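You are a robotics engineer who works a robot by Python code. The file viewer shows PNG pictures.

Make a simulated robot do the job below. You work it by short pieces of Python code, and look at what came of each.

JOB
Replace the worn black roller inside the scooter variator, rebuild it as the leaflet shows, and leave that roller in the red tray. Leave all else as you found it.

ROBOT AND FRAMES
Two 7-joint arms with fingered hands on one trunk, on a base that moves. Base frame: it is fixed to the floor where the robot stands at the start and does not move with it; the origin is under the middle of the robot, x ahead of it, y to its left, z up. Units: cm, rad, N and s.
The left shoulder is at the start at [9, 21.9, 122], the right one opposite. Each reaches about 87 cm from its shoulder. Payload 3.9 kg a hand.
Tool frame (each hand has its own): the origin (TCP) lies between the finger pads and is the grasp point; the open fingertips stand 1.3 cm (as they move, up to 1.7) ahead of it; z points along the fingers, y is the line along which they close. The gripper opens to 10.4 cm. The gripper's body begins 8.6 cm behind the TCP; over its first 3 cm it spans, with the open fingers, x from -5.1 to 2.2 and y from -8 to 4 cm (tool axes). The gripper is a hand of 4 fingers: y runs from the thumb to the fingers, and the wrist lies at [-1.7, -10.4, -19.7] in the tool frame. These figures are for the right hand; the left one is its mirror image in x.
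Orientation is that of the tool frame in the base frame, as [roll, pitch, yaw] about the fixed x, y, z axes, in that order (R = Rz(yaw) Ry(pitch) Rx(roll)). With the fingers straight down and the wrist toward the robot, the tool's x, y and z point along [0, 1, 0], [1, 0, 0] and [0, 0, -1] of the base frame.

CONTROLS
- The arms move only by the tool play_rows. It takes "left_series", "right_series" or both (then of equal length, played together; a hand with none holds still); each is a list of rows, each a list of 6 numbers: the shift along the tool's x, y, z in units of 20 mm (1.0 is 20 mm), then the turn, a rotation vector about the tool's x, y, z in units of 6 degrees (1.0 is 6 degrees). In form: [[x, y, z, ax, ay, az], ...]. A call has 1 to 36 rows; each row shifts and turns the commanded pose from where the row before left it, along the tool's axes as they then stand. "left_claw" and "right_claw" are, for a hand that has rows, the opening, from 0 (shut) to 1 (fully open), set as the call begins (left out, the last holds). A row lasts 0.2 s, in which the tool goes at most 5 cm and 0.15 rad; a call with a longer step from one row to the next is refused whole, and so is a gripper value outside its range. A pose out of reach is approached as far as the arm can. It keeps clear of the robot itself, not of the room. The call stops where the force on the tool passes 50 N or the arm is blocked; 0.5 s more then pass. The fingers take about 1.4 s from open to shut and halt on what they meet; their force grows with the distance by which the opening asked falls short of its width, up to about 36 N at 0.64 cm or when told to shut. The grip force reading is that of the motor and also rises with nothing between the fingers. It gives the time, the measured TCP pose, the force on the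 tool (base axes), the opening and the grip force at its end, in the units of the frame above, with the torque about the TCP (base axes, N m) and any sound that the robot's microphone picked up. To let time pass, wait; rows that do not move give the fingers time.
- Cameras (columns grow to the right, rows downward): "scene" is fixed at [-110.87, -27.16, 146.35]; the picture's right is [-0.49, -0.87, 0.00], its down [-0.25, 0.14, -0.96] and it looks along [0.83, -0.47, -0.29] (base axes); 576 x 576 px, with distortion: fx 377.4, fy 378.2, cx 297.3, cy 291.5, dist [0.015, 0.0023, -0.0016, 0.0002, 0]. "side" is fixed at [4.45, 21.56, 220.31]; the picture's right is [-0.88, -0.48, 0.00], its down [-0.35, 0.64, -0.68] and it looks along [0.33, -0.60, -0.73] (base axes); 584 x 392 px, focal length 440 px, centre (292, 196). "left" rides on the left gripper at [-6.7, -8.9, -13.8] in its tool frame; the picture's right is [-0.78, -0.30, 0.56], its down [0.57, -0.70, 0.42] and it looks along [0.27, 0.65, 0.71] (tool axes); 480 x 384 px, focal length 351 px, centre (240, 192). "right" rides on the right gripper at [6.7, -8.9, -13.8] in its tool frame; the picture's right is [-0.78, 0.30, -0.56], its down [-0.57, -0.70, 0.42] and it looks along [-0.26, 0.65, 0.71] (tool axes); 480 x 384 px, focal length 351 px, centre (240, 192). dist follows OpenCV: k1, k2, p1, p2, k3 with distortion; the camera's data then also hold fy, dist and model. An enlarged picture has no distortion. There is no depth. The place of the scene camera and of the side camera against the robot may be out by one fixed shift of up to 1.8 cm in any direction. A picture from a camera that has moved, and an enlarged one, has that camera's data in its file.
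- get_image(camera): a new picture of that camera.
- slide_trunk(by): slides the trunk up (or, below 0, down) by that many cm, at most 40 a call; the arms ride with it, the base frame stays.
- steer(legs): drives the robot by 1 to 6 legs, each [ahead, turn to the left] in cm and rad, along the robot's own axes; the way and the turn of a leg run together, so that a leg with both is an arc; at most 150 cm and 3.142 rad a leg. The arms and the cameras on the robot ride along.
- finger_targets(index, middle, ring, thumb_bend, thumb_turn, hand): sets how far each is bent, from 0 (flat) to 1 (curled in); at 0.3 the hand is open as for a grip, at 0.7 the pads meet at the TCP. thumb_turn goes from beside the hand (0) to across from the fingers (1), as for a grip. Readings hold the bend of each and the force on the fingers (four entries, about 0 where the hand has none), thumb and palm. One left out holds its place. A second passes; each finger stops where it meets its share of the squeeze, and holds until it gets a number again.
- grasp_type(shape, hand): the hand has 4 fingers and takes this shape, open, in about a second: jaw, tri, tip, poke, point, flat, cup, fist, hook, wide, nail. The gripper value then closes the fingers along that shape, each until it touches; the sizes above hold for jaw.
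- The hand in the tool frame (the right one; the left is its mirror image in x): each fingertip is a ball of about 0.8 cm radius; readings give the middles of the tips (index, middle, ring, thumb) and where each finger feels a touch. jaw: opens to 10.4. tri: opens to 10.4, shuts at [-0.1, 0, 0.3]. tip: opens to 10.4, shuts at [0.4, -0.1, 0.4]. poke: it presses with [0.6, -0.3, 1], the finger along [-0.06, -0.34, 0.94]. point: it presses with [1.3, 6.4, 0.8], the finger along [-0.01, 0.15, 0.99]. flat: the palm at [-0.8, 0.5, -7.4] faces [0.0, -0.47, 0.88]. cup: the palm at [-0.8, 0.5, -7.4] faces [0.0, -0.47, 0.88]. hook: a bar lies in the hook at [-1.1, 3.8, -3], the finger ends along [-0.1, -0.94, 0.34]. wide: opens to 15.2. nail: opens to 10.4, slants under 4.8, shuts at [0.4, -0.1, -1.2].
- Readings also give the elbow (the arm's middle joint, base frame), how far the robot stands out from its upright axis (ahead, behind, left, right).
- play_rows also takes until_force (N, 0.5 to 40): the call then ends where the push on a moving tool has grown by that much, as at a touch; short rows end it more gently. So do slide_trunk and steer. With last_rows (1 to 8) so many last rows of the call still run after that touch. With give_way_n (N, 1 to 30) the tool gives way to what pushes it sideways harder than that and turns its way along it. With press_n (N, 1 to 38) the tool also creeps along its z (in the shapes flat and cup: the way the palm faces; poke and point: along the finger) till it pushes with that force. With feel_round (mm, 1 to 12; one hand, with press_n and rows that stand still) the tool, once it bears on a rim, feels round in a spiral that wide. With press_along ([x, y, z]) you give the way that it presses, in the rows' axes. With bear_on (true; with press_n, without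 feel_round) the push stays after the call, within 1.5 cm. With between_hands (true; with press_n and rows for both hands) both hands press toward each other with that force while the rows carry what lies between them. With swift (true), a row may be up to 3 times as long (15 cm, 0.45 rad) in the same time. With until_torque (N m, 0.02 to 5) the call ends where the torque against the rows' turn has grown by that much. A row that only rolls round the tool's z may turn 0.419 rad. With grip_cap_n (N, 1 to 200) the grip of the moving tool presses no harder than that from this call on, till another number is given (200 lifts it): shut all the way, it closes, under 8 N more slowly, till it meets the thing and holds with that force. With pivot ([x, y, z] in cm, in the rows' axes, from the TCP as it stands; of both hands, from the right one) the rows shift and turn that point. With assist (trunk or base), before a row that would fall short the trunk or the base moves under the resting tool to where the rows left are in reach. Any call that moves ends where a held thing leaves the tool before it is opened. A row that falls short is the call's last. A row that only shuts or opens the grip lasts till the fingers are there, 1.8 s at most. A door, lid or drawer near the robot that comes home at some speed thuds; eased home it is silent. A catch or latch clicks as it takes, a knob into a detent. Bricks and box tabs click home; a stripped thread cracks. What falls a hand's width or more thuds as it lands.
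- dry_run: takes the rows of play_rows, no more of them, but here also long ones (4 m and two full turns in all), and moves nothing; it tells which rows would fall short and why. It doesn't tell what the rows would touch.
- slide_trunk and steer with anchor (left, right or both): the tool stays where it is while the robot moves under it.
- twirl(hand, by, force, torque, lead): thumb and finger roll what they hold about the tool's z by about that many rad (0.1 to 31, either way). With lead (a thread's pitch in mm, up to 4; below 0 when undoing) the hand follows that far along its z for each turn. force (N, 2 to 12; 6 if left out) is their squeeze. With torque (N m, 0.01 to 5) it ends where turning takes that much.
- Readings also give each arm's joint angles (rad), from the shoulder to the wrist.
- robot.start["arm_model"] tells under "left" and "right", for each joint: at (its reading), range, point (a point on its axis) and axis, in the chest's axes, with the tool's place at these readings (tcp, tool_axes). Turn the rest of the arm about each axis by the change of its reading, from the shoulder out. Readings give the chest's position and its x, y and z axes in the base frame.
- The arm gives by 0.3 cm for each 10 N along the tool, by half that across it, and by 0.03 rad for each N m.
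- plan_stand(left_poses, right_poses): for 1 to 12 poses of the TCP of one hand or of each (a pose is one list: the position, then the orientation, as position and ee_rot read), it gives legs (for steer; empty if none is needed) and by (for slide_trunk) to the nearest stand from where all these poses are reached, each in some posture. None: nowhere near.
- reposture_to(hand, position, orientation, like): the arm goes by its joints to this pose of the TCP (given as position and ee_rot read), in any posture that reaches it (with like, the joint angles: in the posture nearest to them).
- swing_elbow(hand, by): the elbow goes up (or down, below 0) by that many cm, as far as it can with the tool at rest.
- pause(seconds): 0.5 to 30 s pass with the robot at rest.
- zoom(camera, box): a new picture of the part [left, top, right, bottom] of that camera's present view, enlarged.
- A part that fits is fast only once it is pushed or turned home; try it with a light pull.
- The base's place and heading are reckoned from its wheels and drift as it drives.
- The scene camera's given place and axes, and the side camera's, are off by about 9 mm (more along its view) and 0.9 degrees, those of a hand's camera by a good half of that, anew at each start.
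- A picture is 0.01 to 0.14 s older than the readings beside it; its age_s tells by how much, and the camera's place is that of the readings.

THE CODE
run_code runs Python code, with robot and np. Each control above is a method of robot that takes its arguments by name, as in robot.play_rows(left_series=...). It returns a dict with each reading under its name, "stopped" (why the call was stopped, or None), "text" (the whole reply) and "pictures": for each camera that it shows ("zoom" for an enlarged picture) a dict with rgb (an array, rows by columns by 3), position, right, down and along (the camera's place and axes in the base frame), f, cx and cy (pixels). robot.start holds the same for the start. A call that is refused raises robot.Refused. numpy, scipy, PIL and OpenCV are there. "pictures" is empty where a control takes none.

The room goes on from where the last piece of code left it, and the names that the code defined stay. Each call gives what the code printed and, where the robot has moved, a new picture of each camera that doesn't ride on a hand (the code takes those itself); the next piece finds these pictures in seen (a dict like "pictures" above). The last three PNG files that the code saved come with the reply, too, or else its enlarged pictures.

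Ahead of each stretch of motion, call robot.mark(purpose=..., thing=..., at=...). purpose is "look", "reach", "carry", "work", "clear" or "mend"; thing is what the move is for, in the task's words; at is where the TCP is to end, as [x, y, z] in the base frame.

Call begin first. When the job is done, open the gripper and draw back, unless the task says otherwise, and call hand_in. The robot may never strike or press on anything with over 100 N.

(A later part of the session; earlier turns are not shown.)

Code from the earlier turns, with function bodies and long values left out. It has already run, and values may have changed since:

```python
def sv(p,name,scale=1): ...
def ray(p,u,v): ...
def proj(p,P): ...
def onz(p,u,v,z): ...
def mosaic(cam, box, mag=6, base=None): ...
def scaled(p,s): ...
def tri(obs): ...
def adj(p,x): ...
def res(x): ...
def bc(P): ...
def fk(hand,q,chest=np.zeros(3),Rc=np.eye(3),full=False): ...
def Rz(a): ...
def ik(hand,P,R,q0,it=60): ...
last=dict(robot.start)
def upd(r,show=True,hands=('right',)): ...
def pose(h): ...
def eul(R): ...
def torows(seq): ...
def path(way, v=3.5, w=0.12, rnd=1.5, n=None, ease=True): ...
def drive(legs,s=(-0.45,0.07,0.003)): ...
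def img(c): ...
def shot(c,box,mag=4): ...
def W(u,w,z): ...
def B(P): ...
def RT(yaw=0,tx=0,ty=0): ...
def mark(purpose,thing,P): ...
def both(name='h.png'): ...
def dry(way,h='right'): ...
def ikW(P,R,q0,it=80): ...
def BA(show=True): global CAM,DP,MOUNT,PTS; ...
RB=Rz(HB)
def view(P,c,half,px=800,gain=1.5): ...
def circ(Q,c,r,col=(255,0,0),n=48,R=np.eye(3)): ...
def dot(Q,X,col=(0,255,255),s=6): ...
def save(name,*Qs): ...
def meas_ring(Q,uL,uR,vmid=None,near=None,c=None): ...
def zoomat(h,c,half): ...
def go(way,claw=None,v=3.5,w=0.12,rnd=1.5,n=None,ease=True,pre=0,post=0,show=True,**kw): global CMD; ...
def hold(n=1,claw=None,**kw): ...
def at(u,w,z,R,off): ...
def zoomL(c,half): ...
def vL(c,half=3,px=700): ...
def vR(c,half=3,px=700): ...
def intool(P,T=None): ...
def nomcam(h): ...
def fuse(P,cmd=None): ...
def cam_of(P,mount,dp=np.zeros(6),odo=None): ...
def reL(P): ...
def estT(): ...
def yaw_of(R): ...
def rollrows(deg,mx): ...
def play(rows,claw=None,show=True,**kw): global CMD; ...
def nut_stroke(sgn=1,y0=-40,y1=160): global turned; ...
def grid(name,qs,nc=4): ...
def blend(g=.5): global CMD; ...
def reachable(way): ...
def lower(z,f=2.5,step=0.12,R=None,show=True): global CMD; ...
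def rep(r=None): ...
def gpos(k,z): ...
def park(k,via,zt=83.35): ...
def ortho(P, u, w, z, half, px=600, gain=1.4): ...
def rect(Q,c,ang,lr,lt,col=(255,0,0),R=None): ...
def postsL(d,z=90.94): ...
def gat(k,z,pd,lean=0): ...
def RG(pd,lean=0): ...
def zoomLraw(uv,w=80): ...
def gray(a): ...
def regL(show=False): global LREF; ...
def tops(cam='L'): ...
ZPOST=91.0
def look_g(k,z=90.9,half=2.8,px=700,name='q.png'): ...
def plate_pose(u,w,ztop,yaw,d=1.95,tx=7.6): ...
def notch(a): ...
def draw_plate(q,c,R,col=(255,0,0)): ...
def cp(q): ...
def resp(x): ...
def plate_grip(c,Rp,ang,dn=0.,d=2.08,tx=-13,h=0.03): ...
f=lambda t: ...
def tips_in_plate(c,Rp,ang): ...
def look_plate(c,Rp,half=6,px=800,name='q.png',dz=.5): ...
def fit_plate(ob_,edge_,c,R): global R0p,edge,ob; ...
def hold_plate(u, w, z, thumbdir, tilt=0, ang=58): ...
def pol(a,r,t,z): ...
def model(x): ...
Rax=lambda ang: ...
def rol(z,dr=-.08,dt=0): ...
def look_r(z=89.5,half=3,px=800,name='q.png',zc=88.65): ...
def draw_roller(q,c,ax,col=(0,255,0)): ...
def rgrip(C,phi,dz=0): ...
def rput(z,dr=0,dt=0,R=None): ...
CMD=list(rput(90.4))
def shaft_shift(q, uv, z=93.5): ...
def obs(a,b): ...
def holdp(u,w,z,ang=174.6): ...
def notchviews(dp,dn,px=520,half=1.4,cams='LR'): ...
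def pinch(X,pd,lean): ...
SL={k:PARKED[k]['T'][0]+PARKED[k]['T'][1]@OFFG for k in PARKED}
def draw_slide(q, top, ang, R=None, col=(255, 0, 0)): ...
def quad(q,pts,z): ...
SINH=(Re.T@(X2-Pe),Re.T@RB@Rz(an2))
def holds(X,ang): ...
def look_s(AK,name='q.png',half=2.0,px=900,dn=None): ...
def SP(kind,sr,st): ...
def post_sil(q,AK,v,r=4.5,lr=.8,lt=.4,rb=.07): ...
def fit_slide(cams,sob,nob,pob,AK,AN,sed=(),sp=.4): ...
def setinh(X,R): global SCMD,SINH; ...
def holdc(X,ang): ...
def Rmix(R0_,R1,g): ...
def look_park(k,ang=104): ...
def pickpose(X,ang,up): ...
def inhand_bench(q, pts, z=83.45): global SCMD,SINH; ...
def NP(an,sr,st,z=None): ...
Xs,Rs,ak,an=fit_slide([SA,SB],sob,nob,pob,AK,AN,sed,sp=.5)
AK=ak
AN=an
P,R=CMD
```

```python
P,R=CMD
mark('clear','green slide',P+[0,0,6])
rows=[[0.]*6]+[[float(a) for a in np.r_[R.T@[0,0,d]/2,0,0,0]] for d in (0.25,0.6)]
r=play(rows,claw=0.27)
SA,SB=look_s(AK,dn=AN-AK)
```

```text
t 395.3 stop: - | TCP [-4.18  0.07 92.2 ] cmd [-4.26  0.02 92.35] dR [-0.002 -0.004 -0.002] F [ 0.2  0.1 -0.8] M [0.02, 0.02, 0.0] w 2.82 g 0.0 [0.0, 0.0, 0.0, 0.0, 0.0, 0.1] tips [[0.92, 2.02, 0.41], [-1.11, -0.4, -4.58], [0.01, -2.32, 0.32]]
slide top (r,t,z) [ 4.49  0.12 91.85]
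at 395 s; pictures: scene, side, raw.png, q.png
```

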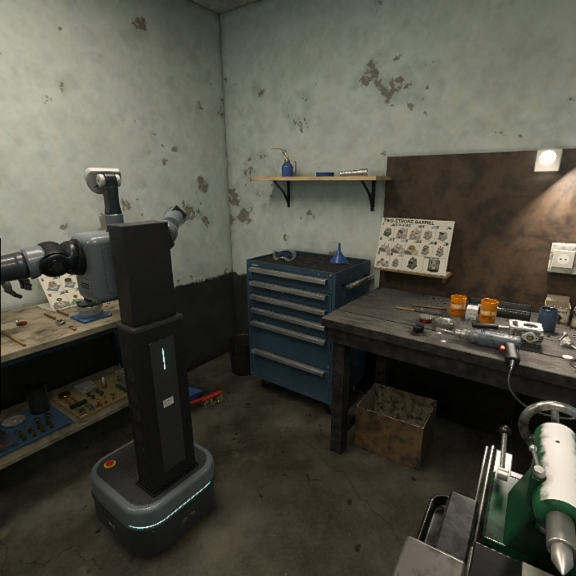

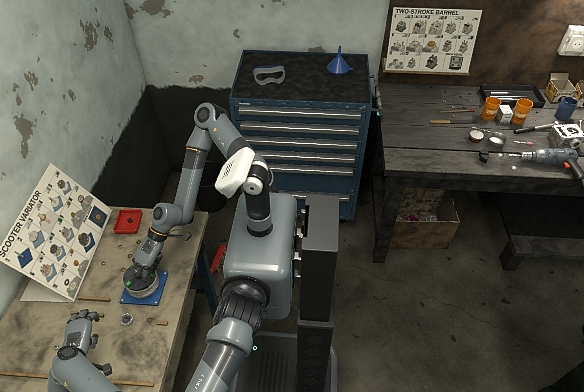

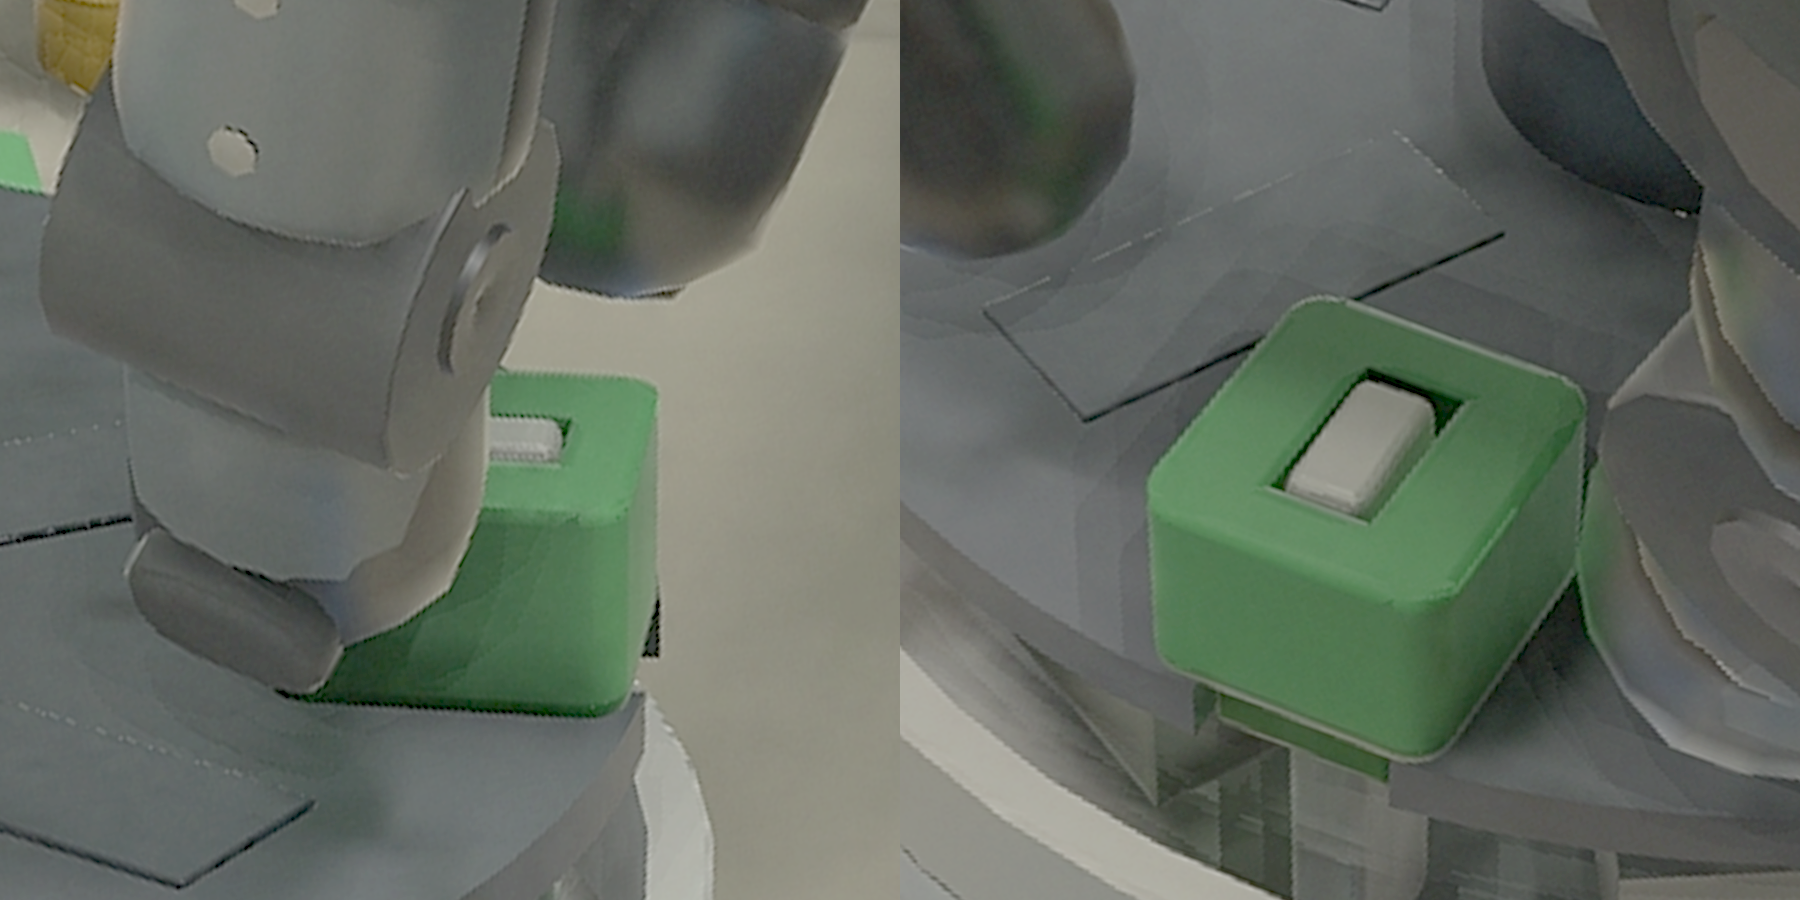

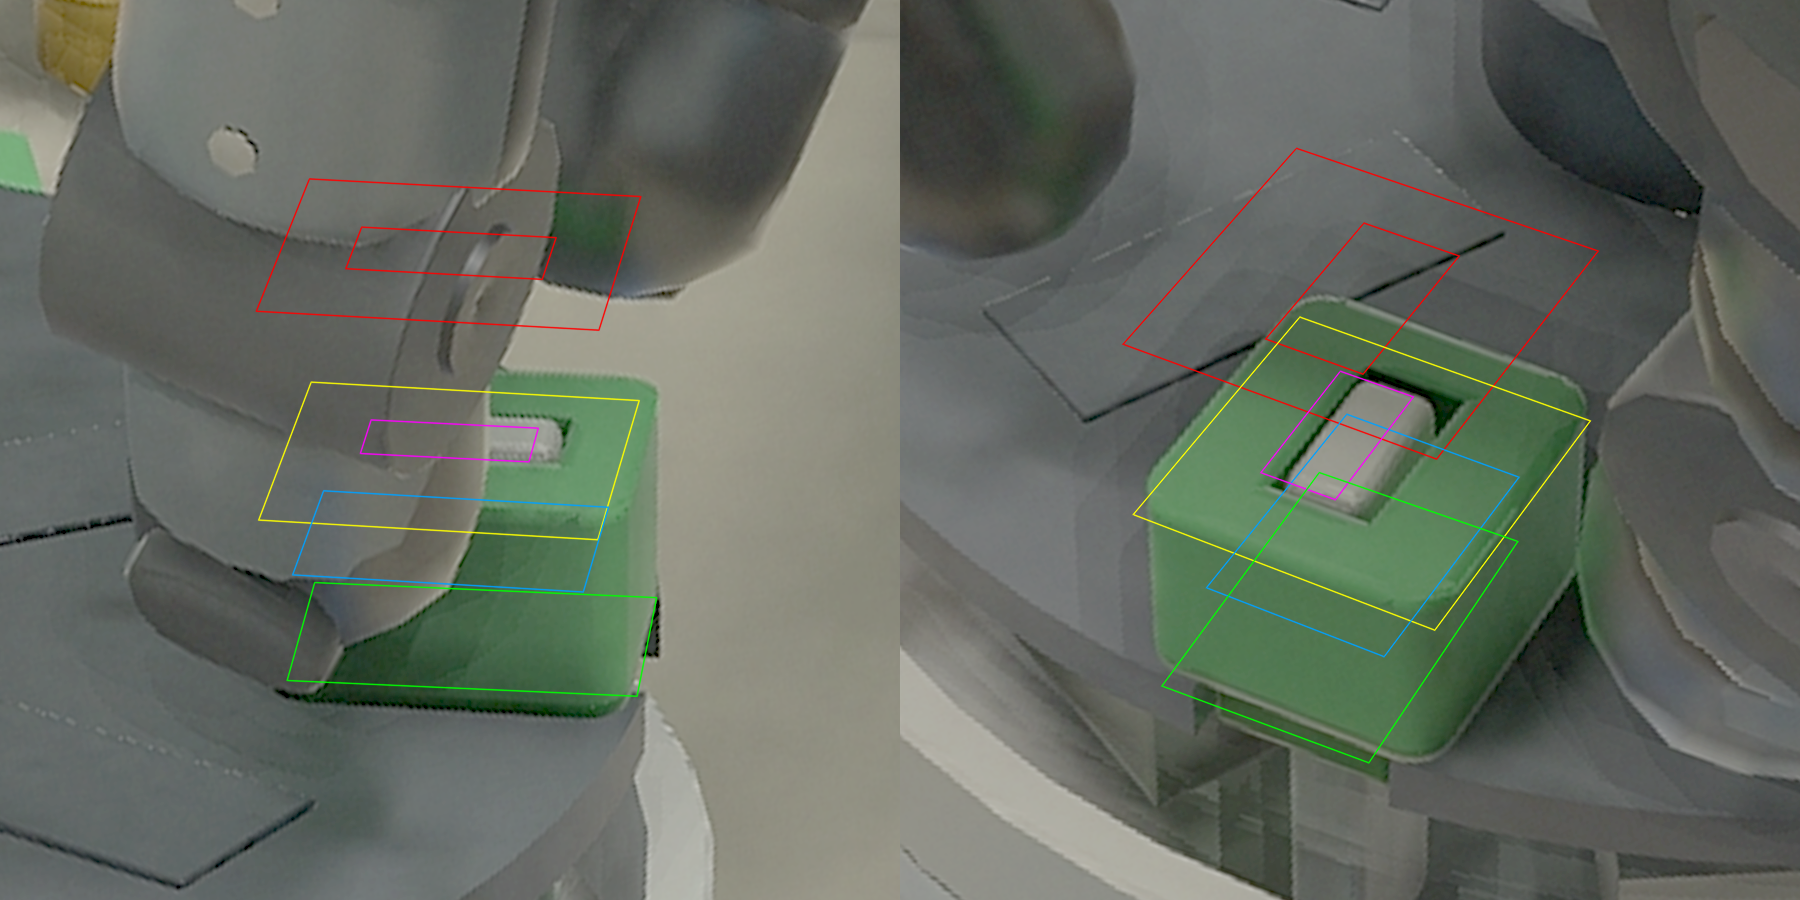

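```python
k='g3'
Tg=pickpose(SL[k]+RB@[.05,0,0],104.5,0.26)
mark('reach','green slide',Tg[0])
P,R=CMD
way=[(P+[0,0,4.5],R),(W(-2.5,-11,96),Rmix(R,Tg[1],.6)),(Tg[0]+[0,0,6],Tg[1]),(Tg[0]+[0,0,1.5],Tg[1])]
print(reachable(way),B(Tg[0]))
r=go(way,v=3.5,w=0.13,rnd=2.5)
SV=look_park(k)
regL();qs=[]
for a_ in(58.7,178.7,298.7):
    q=vL(pol(a_,4.5,0,90.5),1.5,520);q['rgb']=(255*(q['rgb']/255.)**.75).astype(np.uint8);rect(q,pol(a_,4.5,0,ZPOST),a_,.8,.4);rect(q,pol(a_,4.55,0,89.99),a_,1.56,1.01,(0,255,0));qs.append(q)
save('n.png',*qs)
```

```text
True [  0.94187032 -21.37169789  83.80501106]
t 398.8 stop: - | TCP [  1.02 -21.29  85.22] cmd [  0.94 -21.37  85.31] dR [0.001 0.    0.001] F [0.3 0.1 0.4] M [-0.01, 0.03, -0.02] w 2.8 g 0.1 [0.0, 0.0, 0.0, 0.1, 0.0, 0.1] tips [[0.92, 2.02, 0.41], [-1.11, -0.4, -4.58], [0.01, -2.32, 0.32]]
bias [ 0.07894162  0.07826315 -0.0810904 ]
at 399 s; pictures: scene, side, q.png, n.png
```

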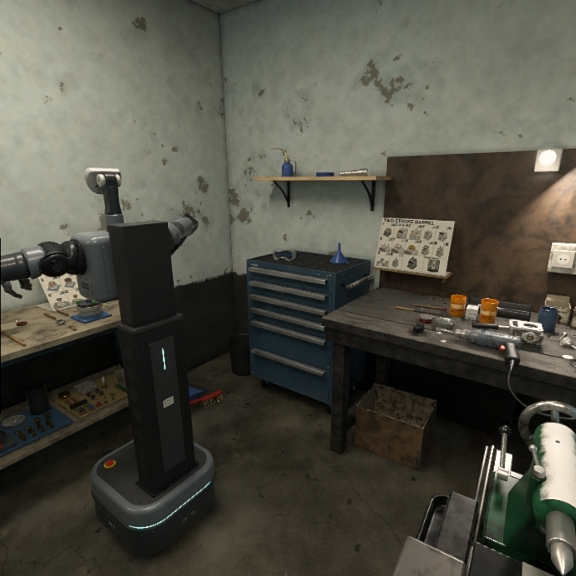

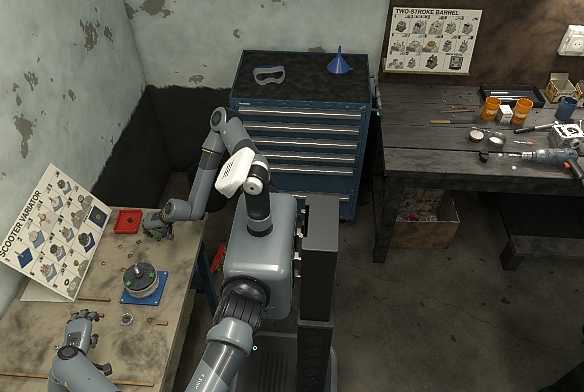

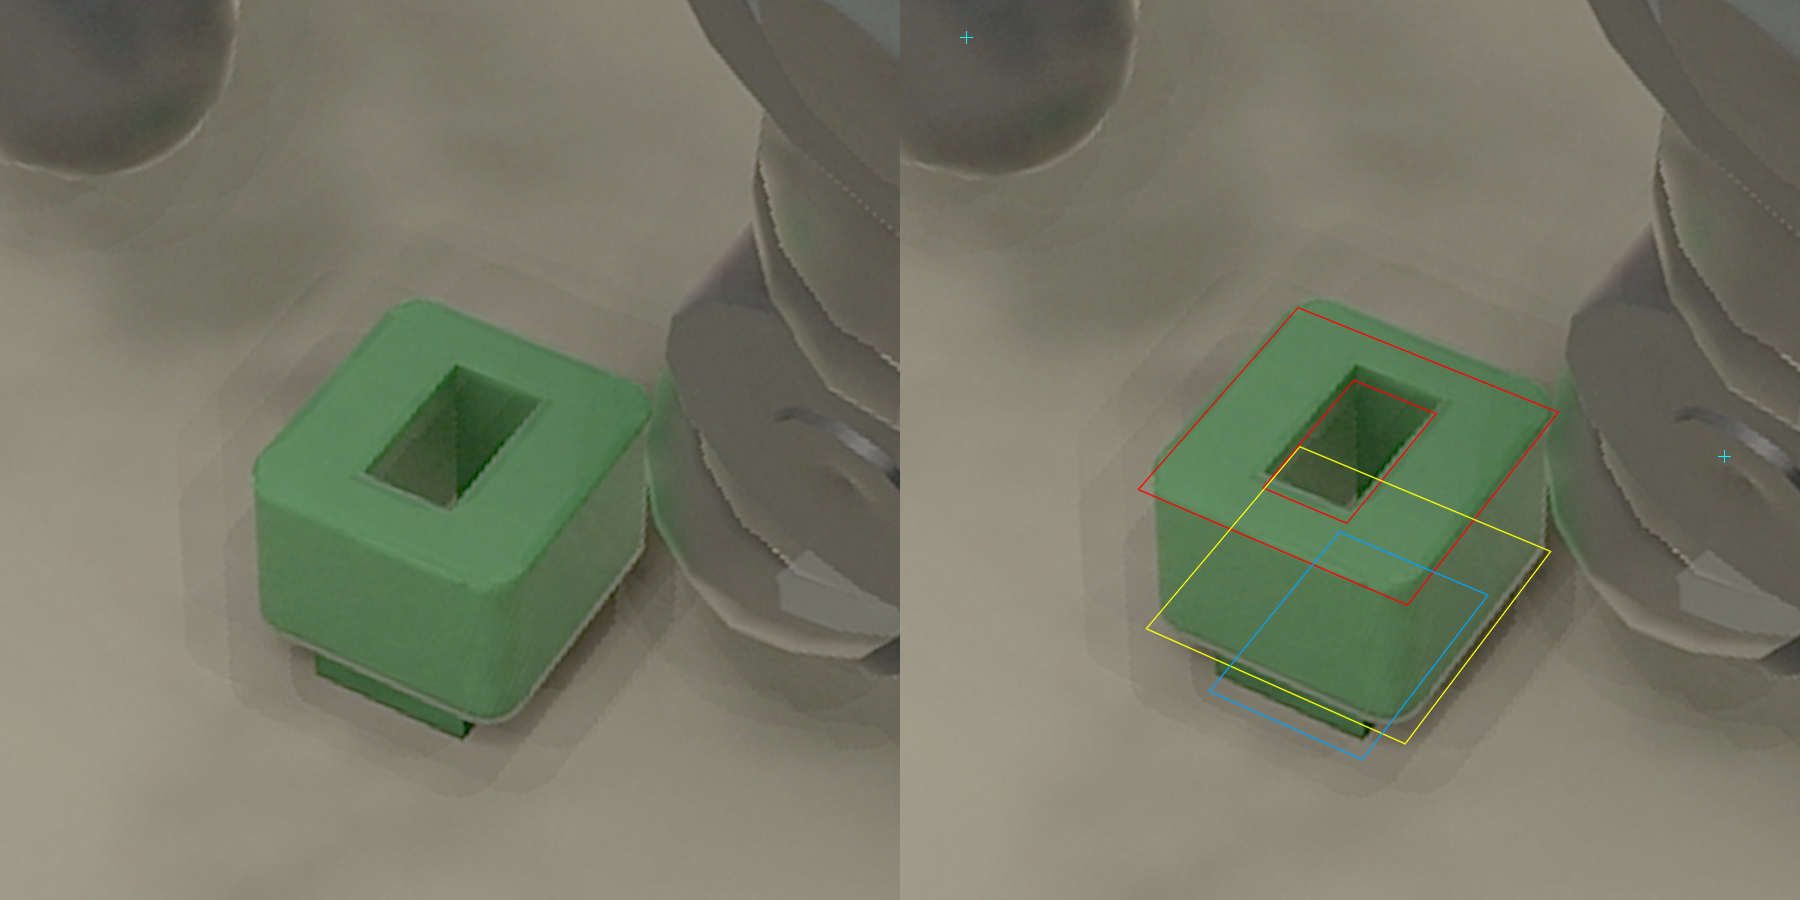

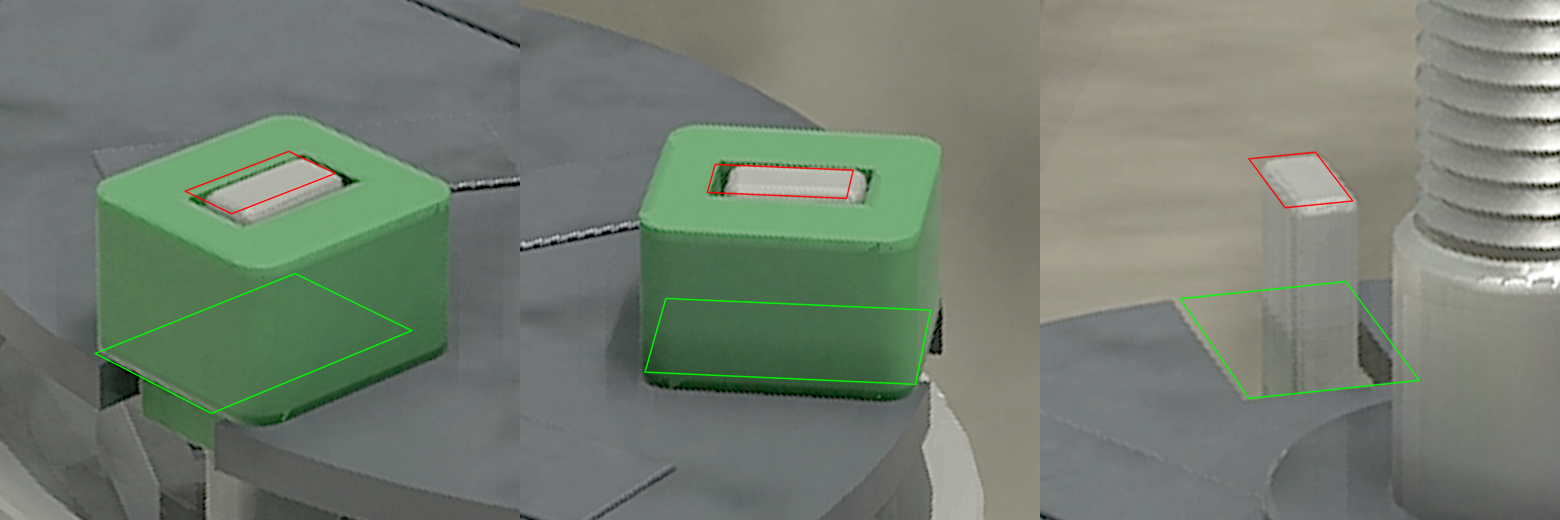

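```python
X,ang_=quad(SV,[(455,365),(544,403),(450,512),(360,473)],83.4)
Pe,Re=estT();bias=Pe-CMD[0]
Tg=pickpose(X-0.5*bias*[1,1,0]+RB@Rz(ang_)@[.08,0,0],104.5,0.26)
r=go([Tg],v=0.9,show=False)
r=play([[0.]*6]*3,claw=0,grip_cap_n=6)
print(last['right_touch'])
q=look_park(k,ang_)
```

```text
centre [  0.893 -21.02   83.4  ] long 0.886 102.8 short 0.514 103.0
t 401.8 stop: - | TCP [  0.92 -21.32  83.76] cmd [  0.89 -21.4   83.81] dR [0.001 0.001 0.001] F [ 0.2 -0.2  0.3] M [0.01, 0.0, 0.02] w 0.92 g 6.1 [6.3, 0.0, 0.1, 0.0, 6.4, 0.0] tips [[0.77, 0.91, 0.47], [-1.05, -0.26, -5.35], [-0.09, -1.61, 0.27]]
[[0.63, 0.43, 0.4], None, None, [0.24, -1.07, 0.3]]
bias [ 0.03745837  0.08460794 -0.04695359]
at 402 s; pictures: scene, side, q.png
```

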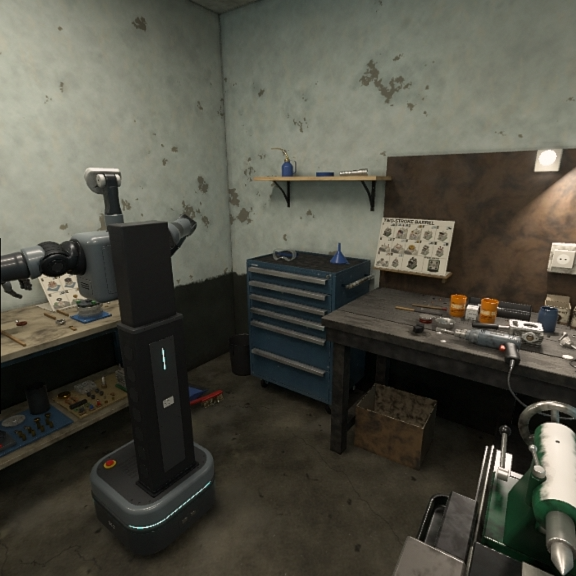

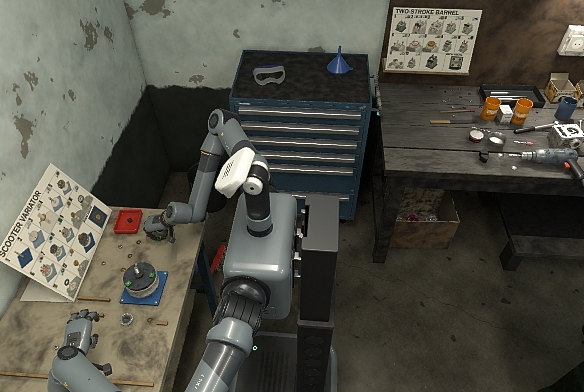

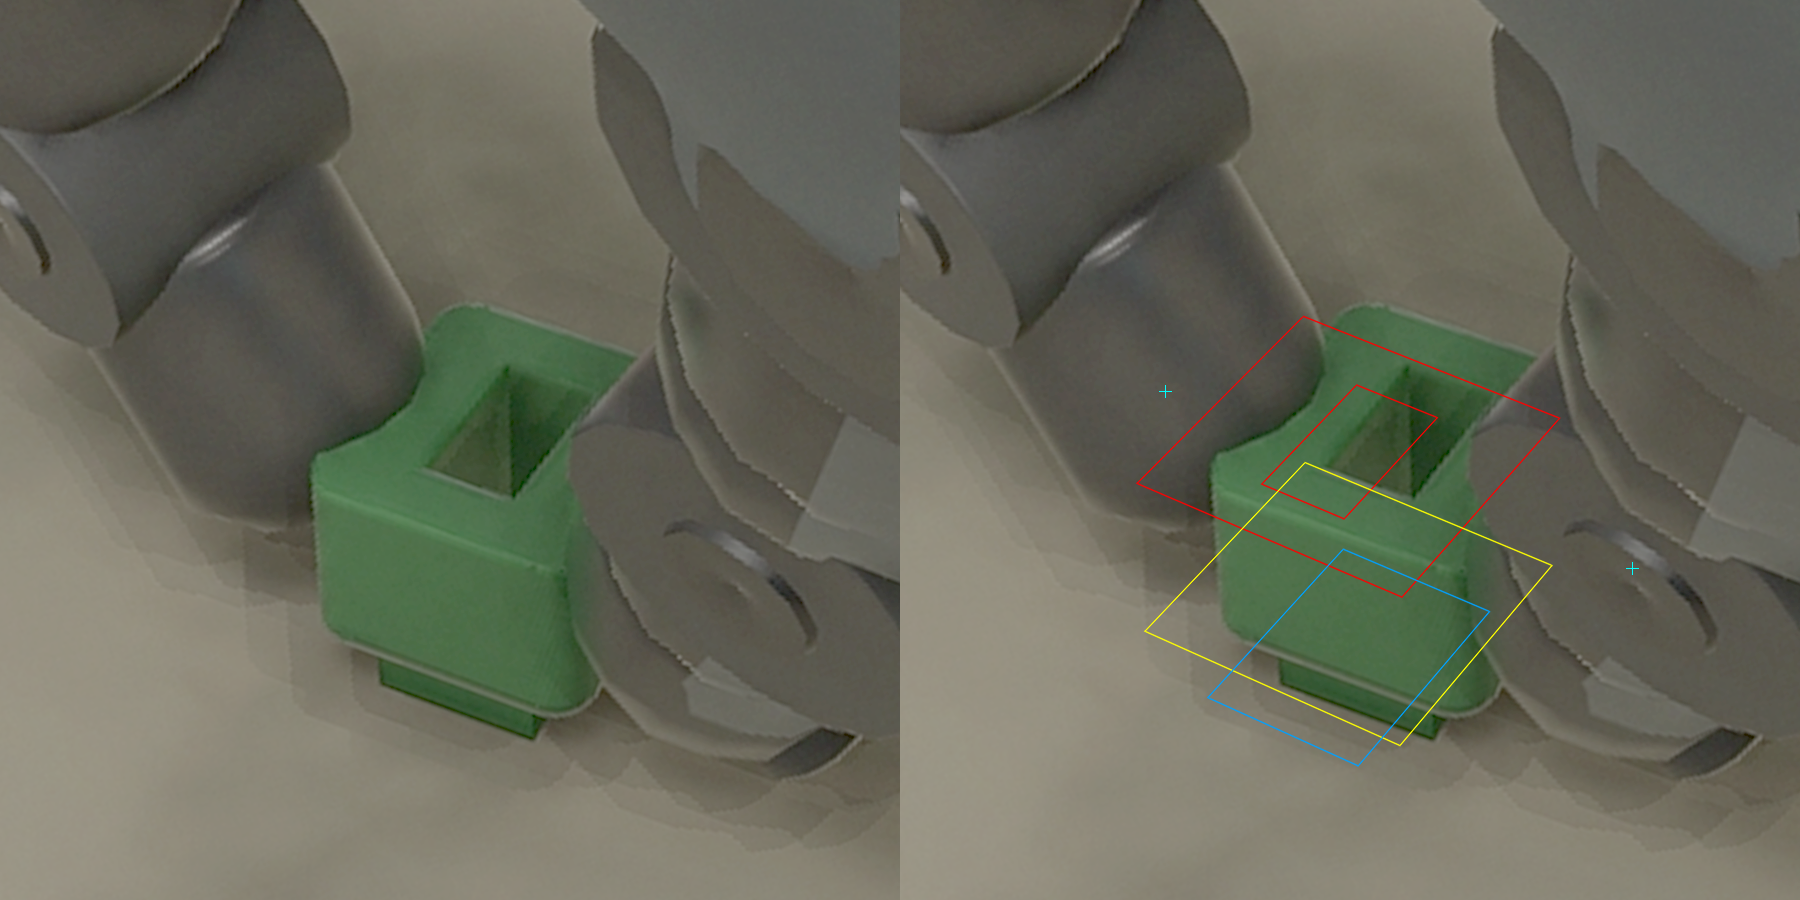

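```python
inhand_bench(q,[(508,365),(514,499),(420,469)])
SINH=(SINH[0],SINH[1]@Rz(180));SCMD=(SINH[0]+estT()[1].T@[0,0,-.03],SINH[1])
AK=298.9;AN=299.6
Th=holdc(pol(AK,4.5,0,92.65),AK+.5);Tf=holdc(pol(AK,4.5,0,91.1),AK+.5)
mark('carry','green slide',Tf[0])
P,R=CMD
way=[(P+[0,0,3],R),holdc(W(1.6,-13,94.5),294),holdc(pol(AK,4.9,0,95),AK+.5),holdc(pol(AK,4.5,0,93.8),AK+.5),Th]
for T in way:print('TCP',np.round(B(T[0]),1),'index',np.round(B(T[0]+T[1]@[.8,1.1,.4]),1),'ring',np.round(B(T[0]+T[1]@[-3,2,-3]),1),'cam',np.round(B(T[0]+T[1]@[6.7,-8.9,-13.8]),1))
if reachable(way+[Tf]):
    r=go(way,v=2.6,w=0.11,rnd=1.5)
    SA,SB=look_s(AK,dn=AN-AK)
```

```text
[  0.69116645 -21.22010036  83.45      ] 105.62247922996495 [ 0.13101938 -0.26919629  0.26343542]
TCP [  0.9 -21.4  86.8] index [  2.1 -20.8  86.4] ring [  2.3 -23.9  90.5] cam [ -8.5 -11.5  98.2]
TCP [  1.8 -13.1  94.8] index [  2.9 -12.3  94.4] ring [  3.6 -15.4  98.5] cam [ -8.8  -4.7 106.3]
TCP [ 2.6 -4.3 95.3] index [ 3.6 -3.4 94.9] ring [ 4.6 -6.4 99. ] cam [ -8.8   3.  106.8]
TCP [ 2.4 -4.  94.1] index [ 3.4 -3.1 93.7] ring [ 4.4 -6.1 97.8] cam [ -9.    3.4 105.6]
TCP [ 2.4 -4.  93. ] index [ 3.4 -3.1 92.6] ring [ 4.4 -6.1 96.7] cam [ -9.    3.4 104.4]
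t 404.6 stop: - | TCP [ 2.48 -3.93 92.91] cmd [ 2.42 -3.98 92.99] dR [-0.003 -0.002 -0.   ] F [-0.8  0.5 -0.1] M [0.03, -0.01, 0.01] w 0.88 g 6.9 [6.6, 0.0, 0.0, 0.0, 6.5, 0.1] tips [[0.77, 0.91, 0.47], [-1.11, -0.14, -5.78], [0.0, -1.55, 0.26]]
slide top (r,t,z) [ 4.48  0.07 92.6 ]
at 405 s; pictures: scene, side, raw.png, q.png
```

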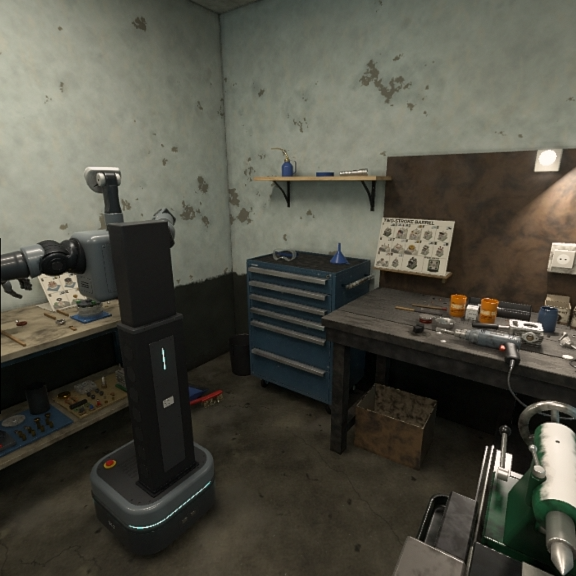

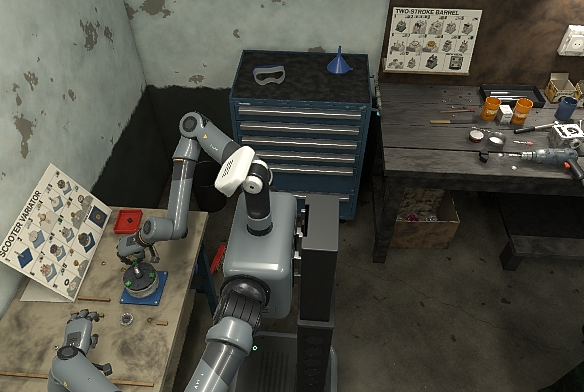

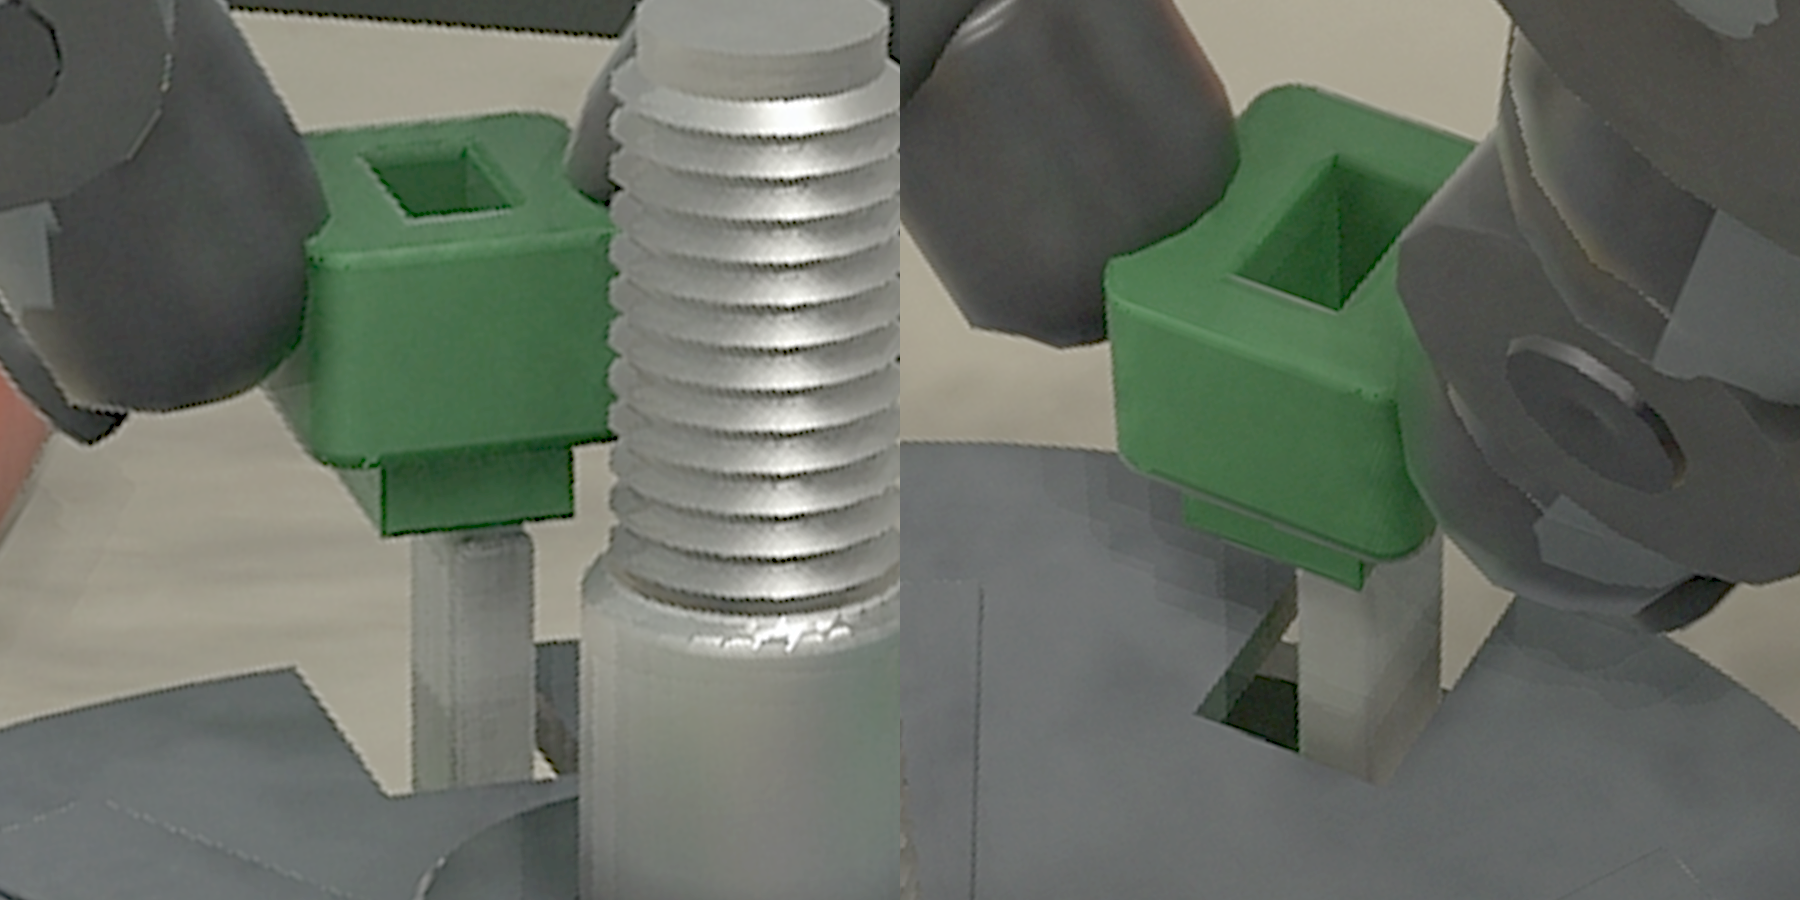

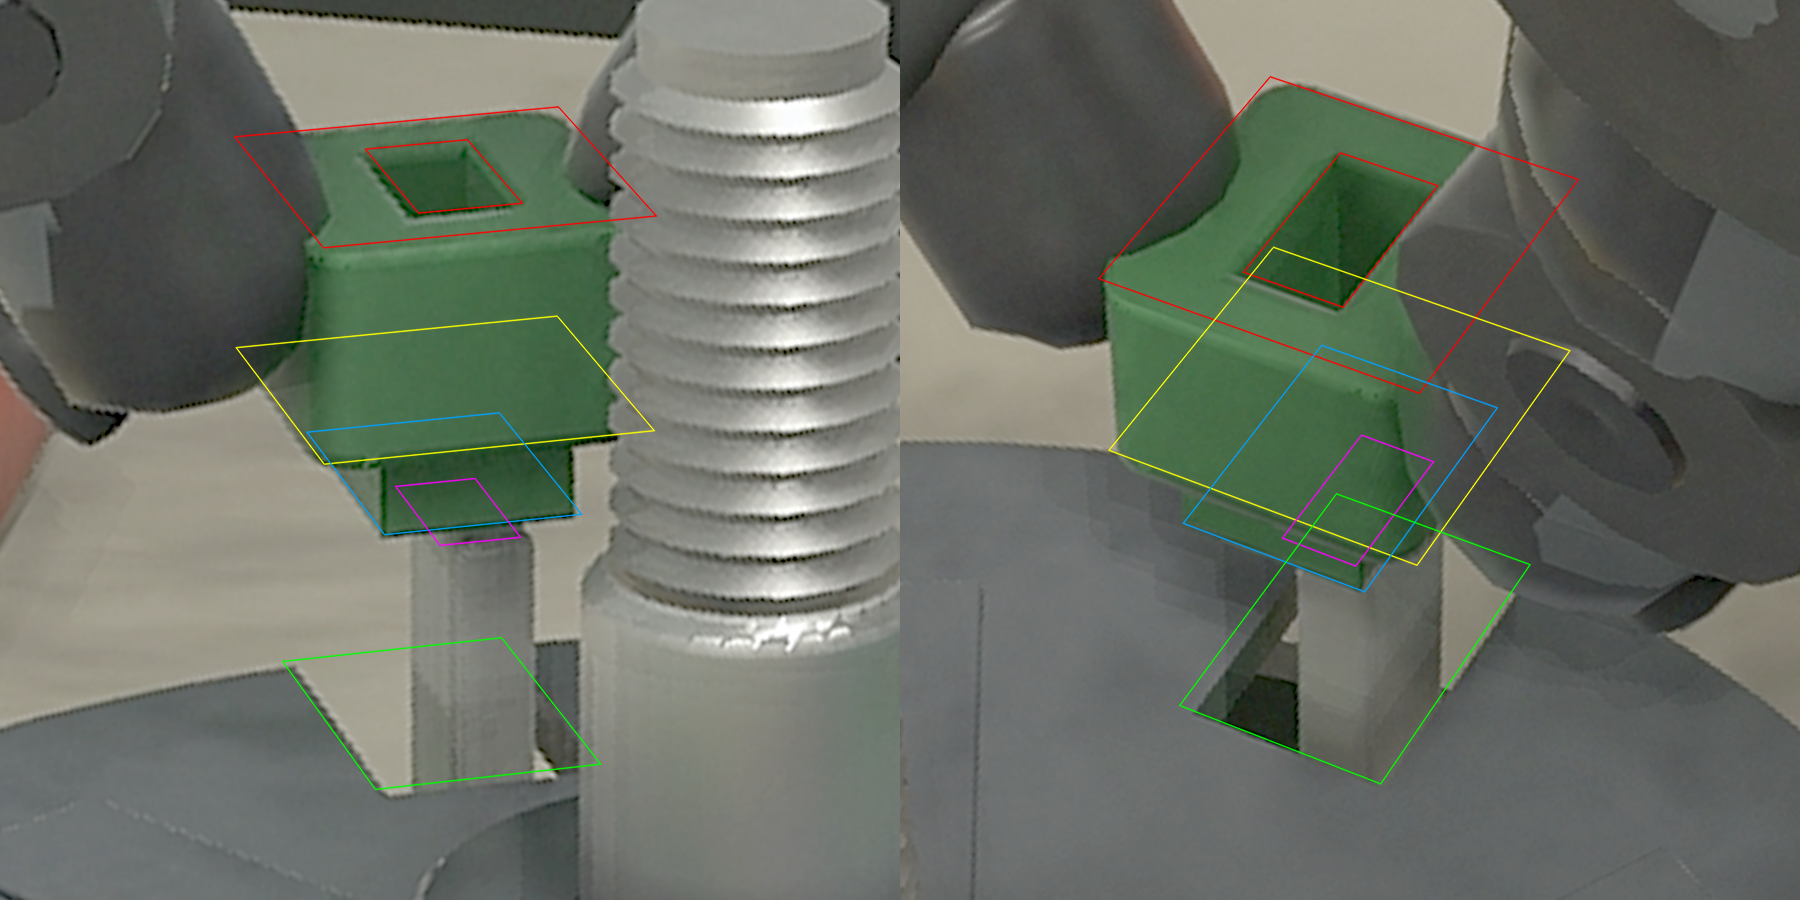

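```python
HL,HW=.445,.255
sob=[(0,('h',1,1),(359,155)),(0,('h',1,-1),(468,146)),(0,('h',-1,1),(407,221)),(0,('h',-1,-1),(519,211)),(0,('s',-1,1),(383,537)),(0,('s',-1,-1),(573,516)),
 (1,('h',1,1),(436,154)),(1,('h',-1,-1),(439,312)),(1,('h',-1,1),(329,275)),(1,('s',-1,1),(285,524)),(1,('s',-1,-1),(461,590))]
nob=[(0,(1,1),(296,668)),(0,(-1,1),(388,797)),(1,(-1,1),(295,712)),(1,(-1,-1),(481,785))]
pob=[(0,650,(412,534)),(1,650,(399,541))]
Xs,Rs,ak,an=fit_slide([SA,SB],sob,nob,pob,AK,AN,(),sp=.5)
```

```text
res [-0.7 -0.1  0.2 -1.  -0.   0.1  0.5 -0.6 -0.4  1.3  1.1  1.1 -0.5  0.1 -0.5 -0.   1.3 -0.4  0.3 -0.5 -0.8 -0.1  0.2 -0.5  0.5 -0.7 -1.9  0.4  0.2  1.1 -1.5
  0.5 -0.2  1.2]
cam [ 0.01  0.04  0.01 -0.09  0.06  0.1 ] post 298.57 notch 299.61
top [ 4.462  0.165 92.58 ] bottom [ 4.47   0.143 91.18 ] rot(deg; r,t,z) [-0.9 -0.4 -0.5] sd [0.018 0.02  0.014 0.007 0.007 0.009]
at 405 s; pictures: q.png
```

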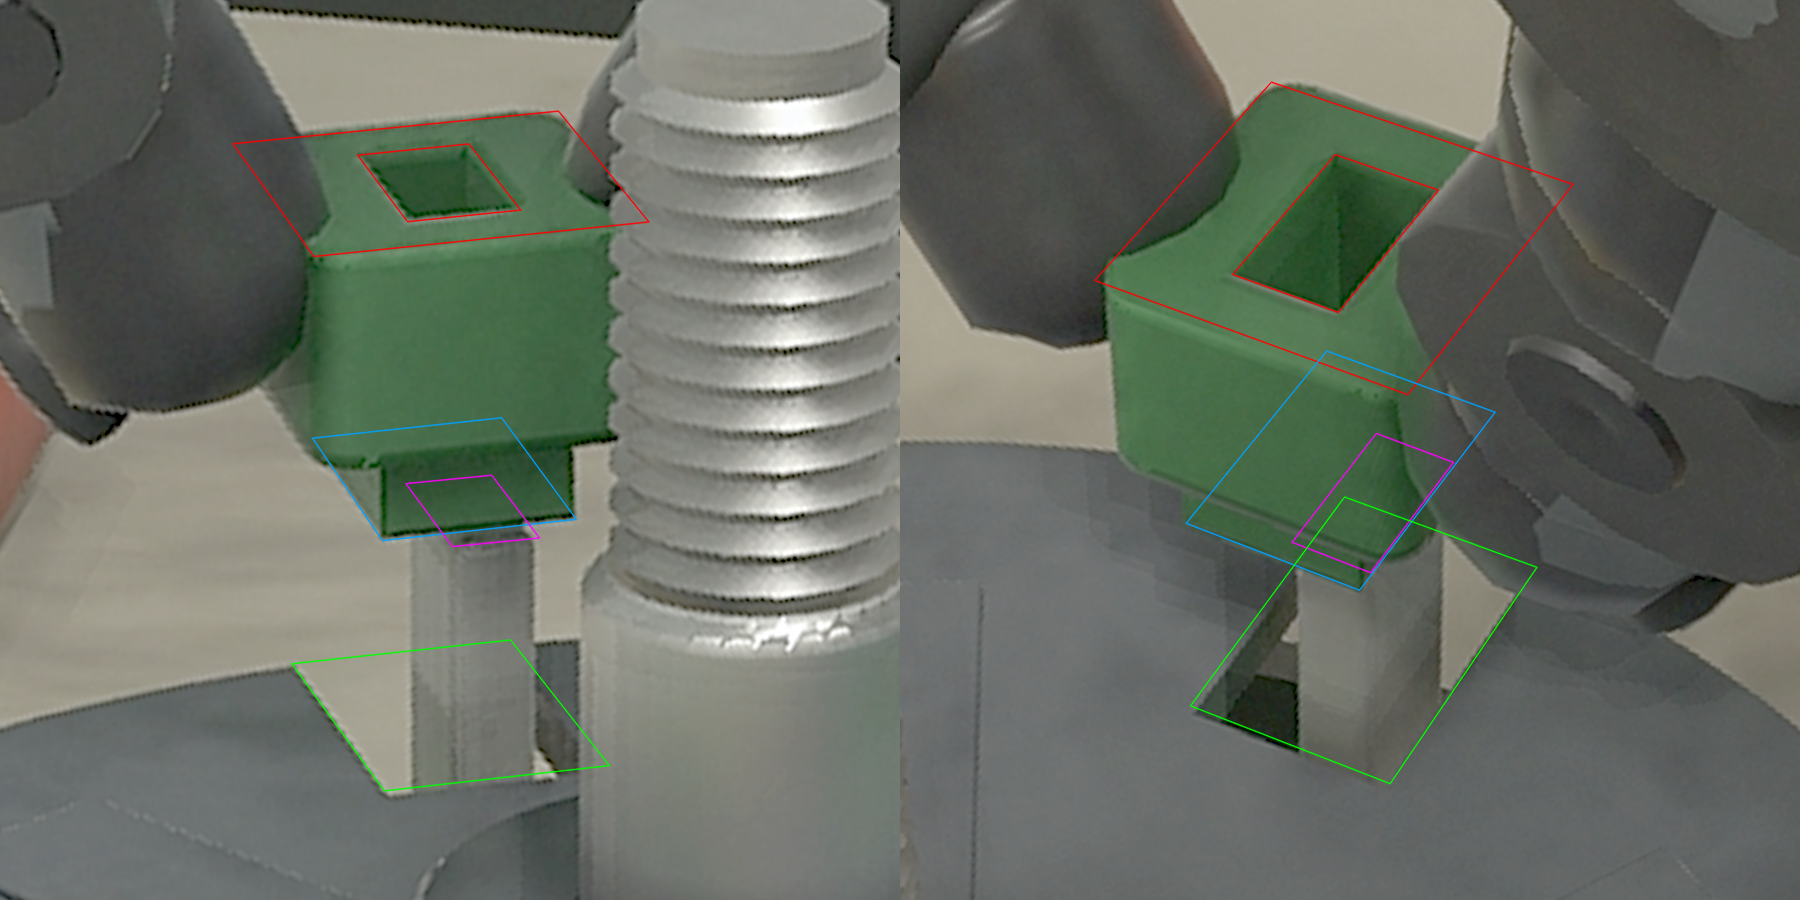

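```python
setinh(Xs,Rs);AK=ak;AN=an
P,R=CMD
r=go([(P+RB@Rz(AK)@[.03,-.12,-.08],R)],n=1,ease=False,post=1)
SA,SB=look_s(AK,dn=AN-AK)
```

```text
t 405.3 stop: - | TCP [ 2.31 -3.95 92.94] cmd [ 2.33 -4.07 92.91] dR [-0.003 -0.001 -0.001] F [ 0.6 -0.1 -0.7] M [0.0, -0.02, 0.04] w 0.88 g 6.4 [6.6, 0.0, 0.0, 0.0, 6.7, 0.0] tips [[0.77, 0.91, 0.47], [-1.11, -0.14, -5.78], [0.0, -1.55, 0.26]]
slide top (r,t,z) [ 4.4   0.01 92.61]
at 405 s; pictures: scene, side, raw.png, q.png
```

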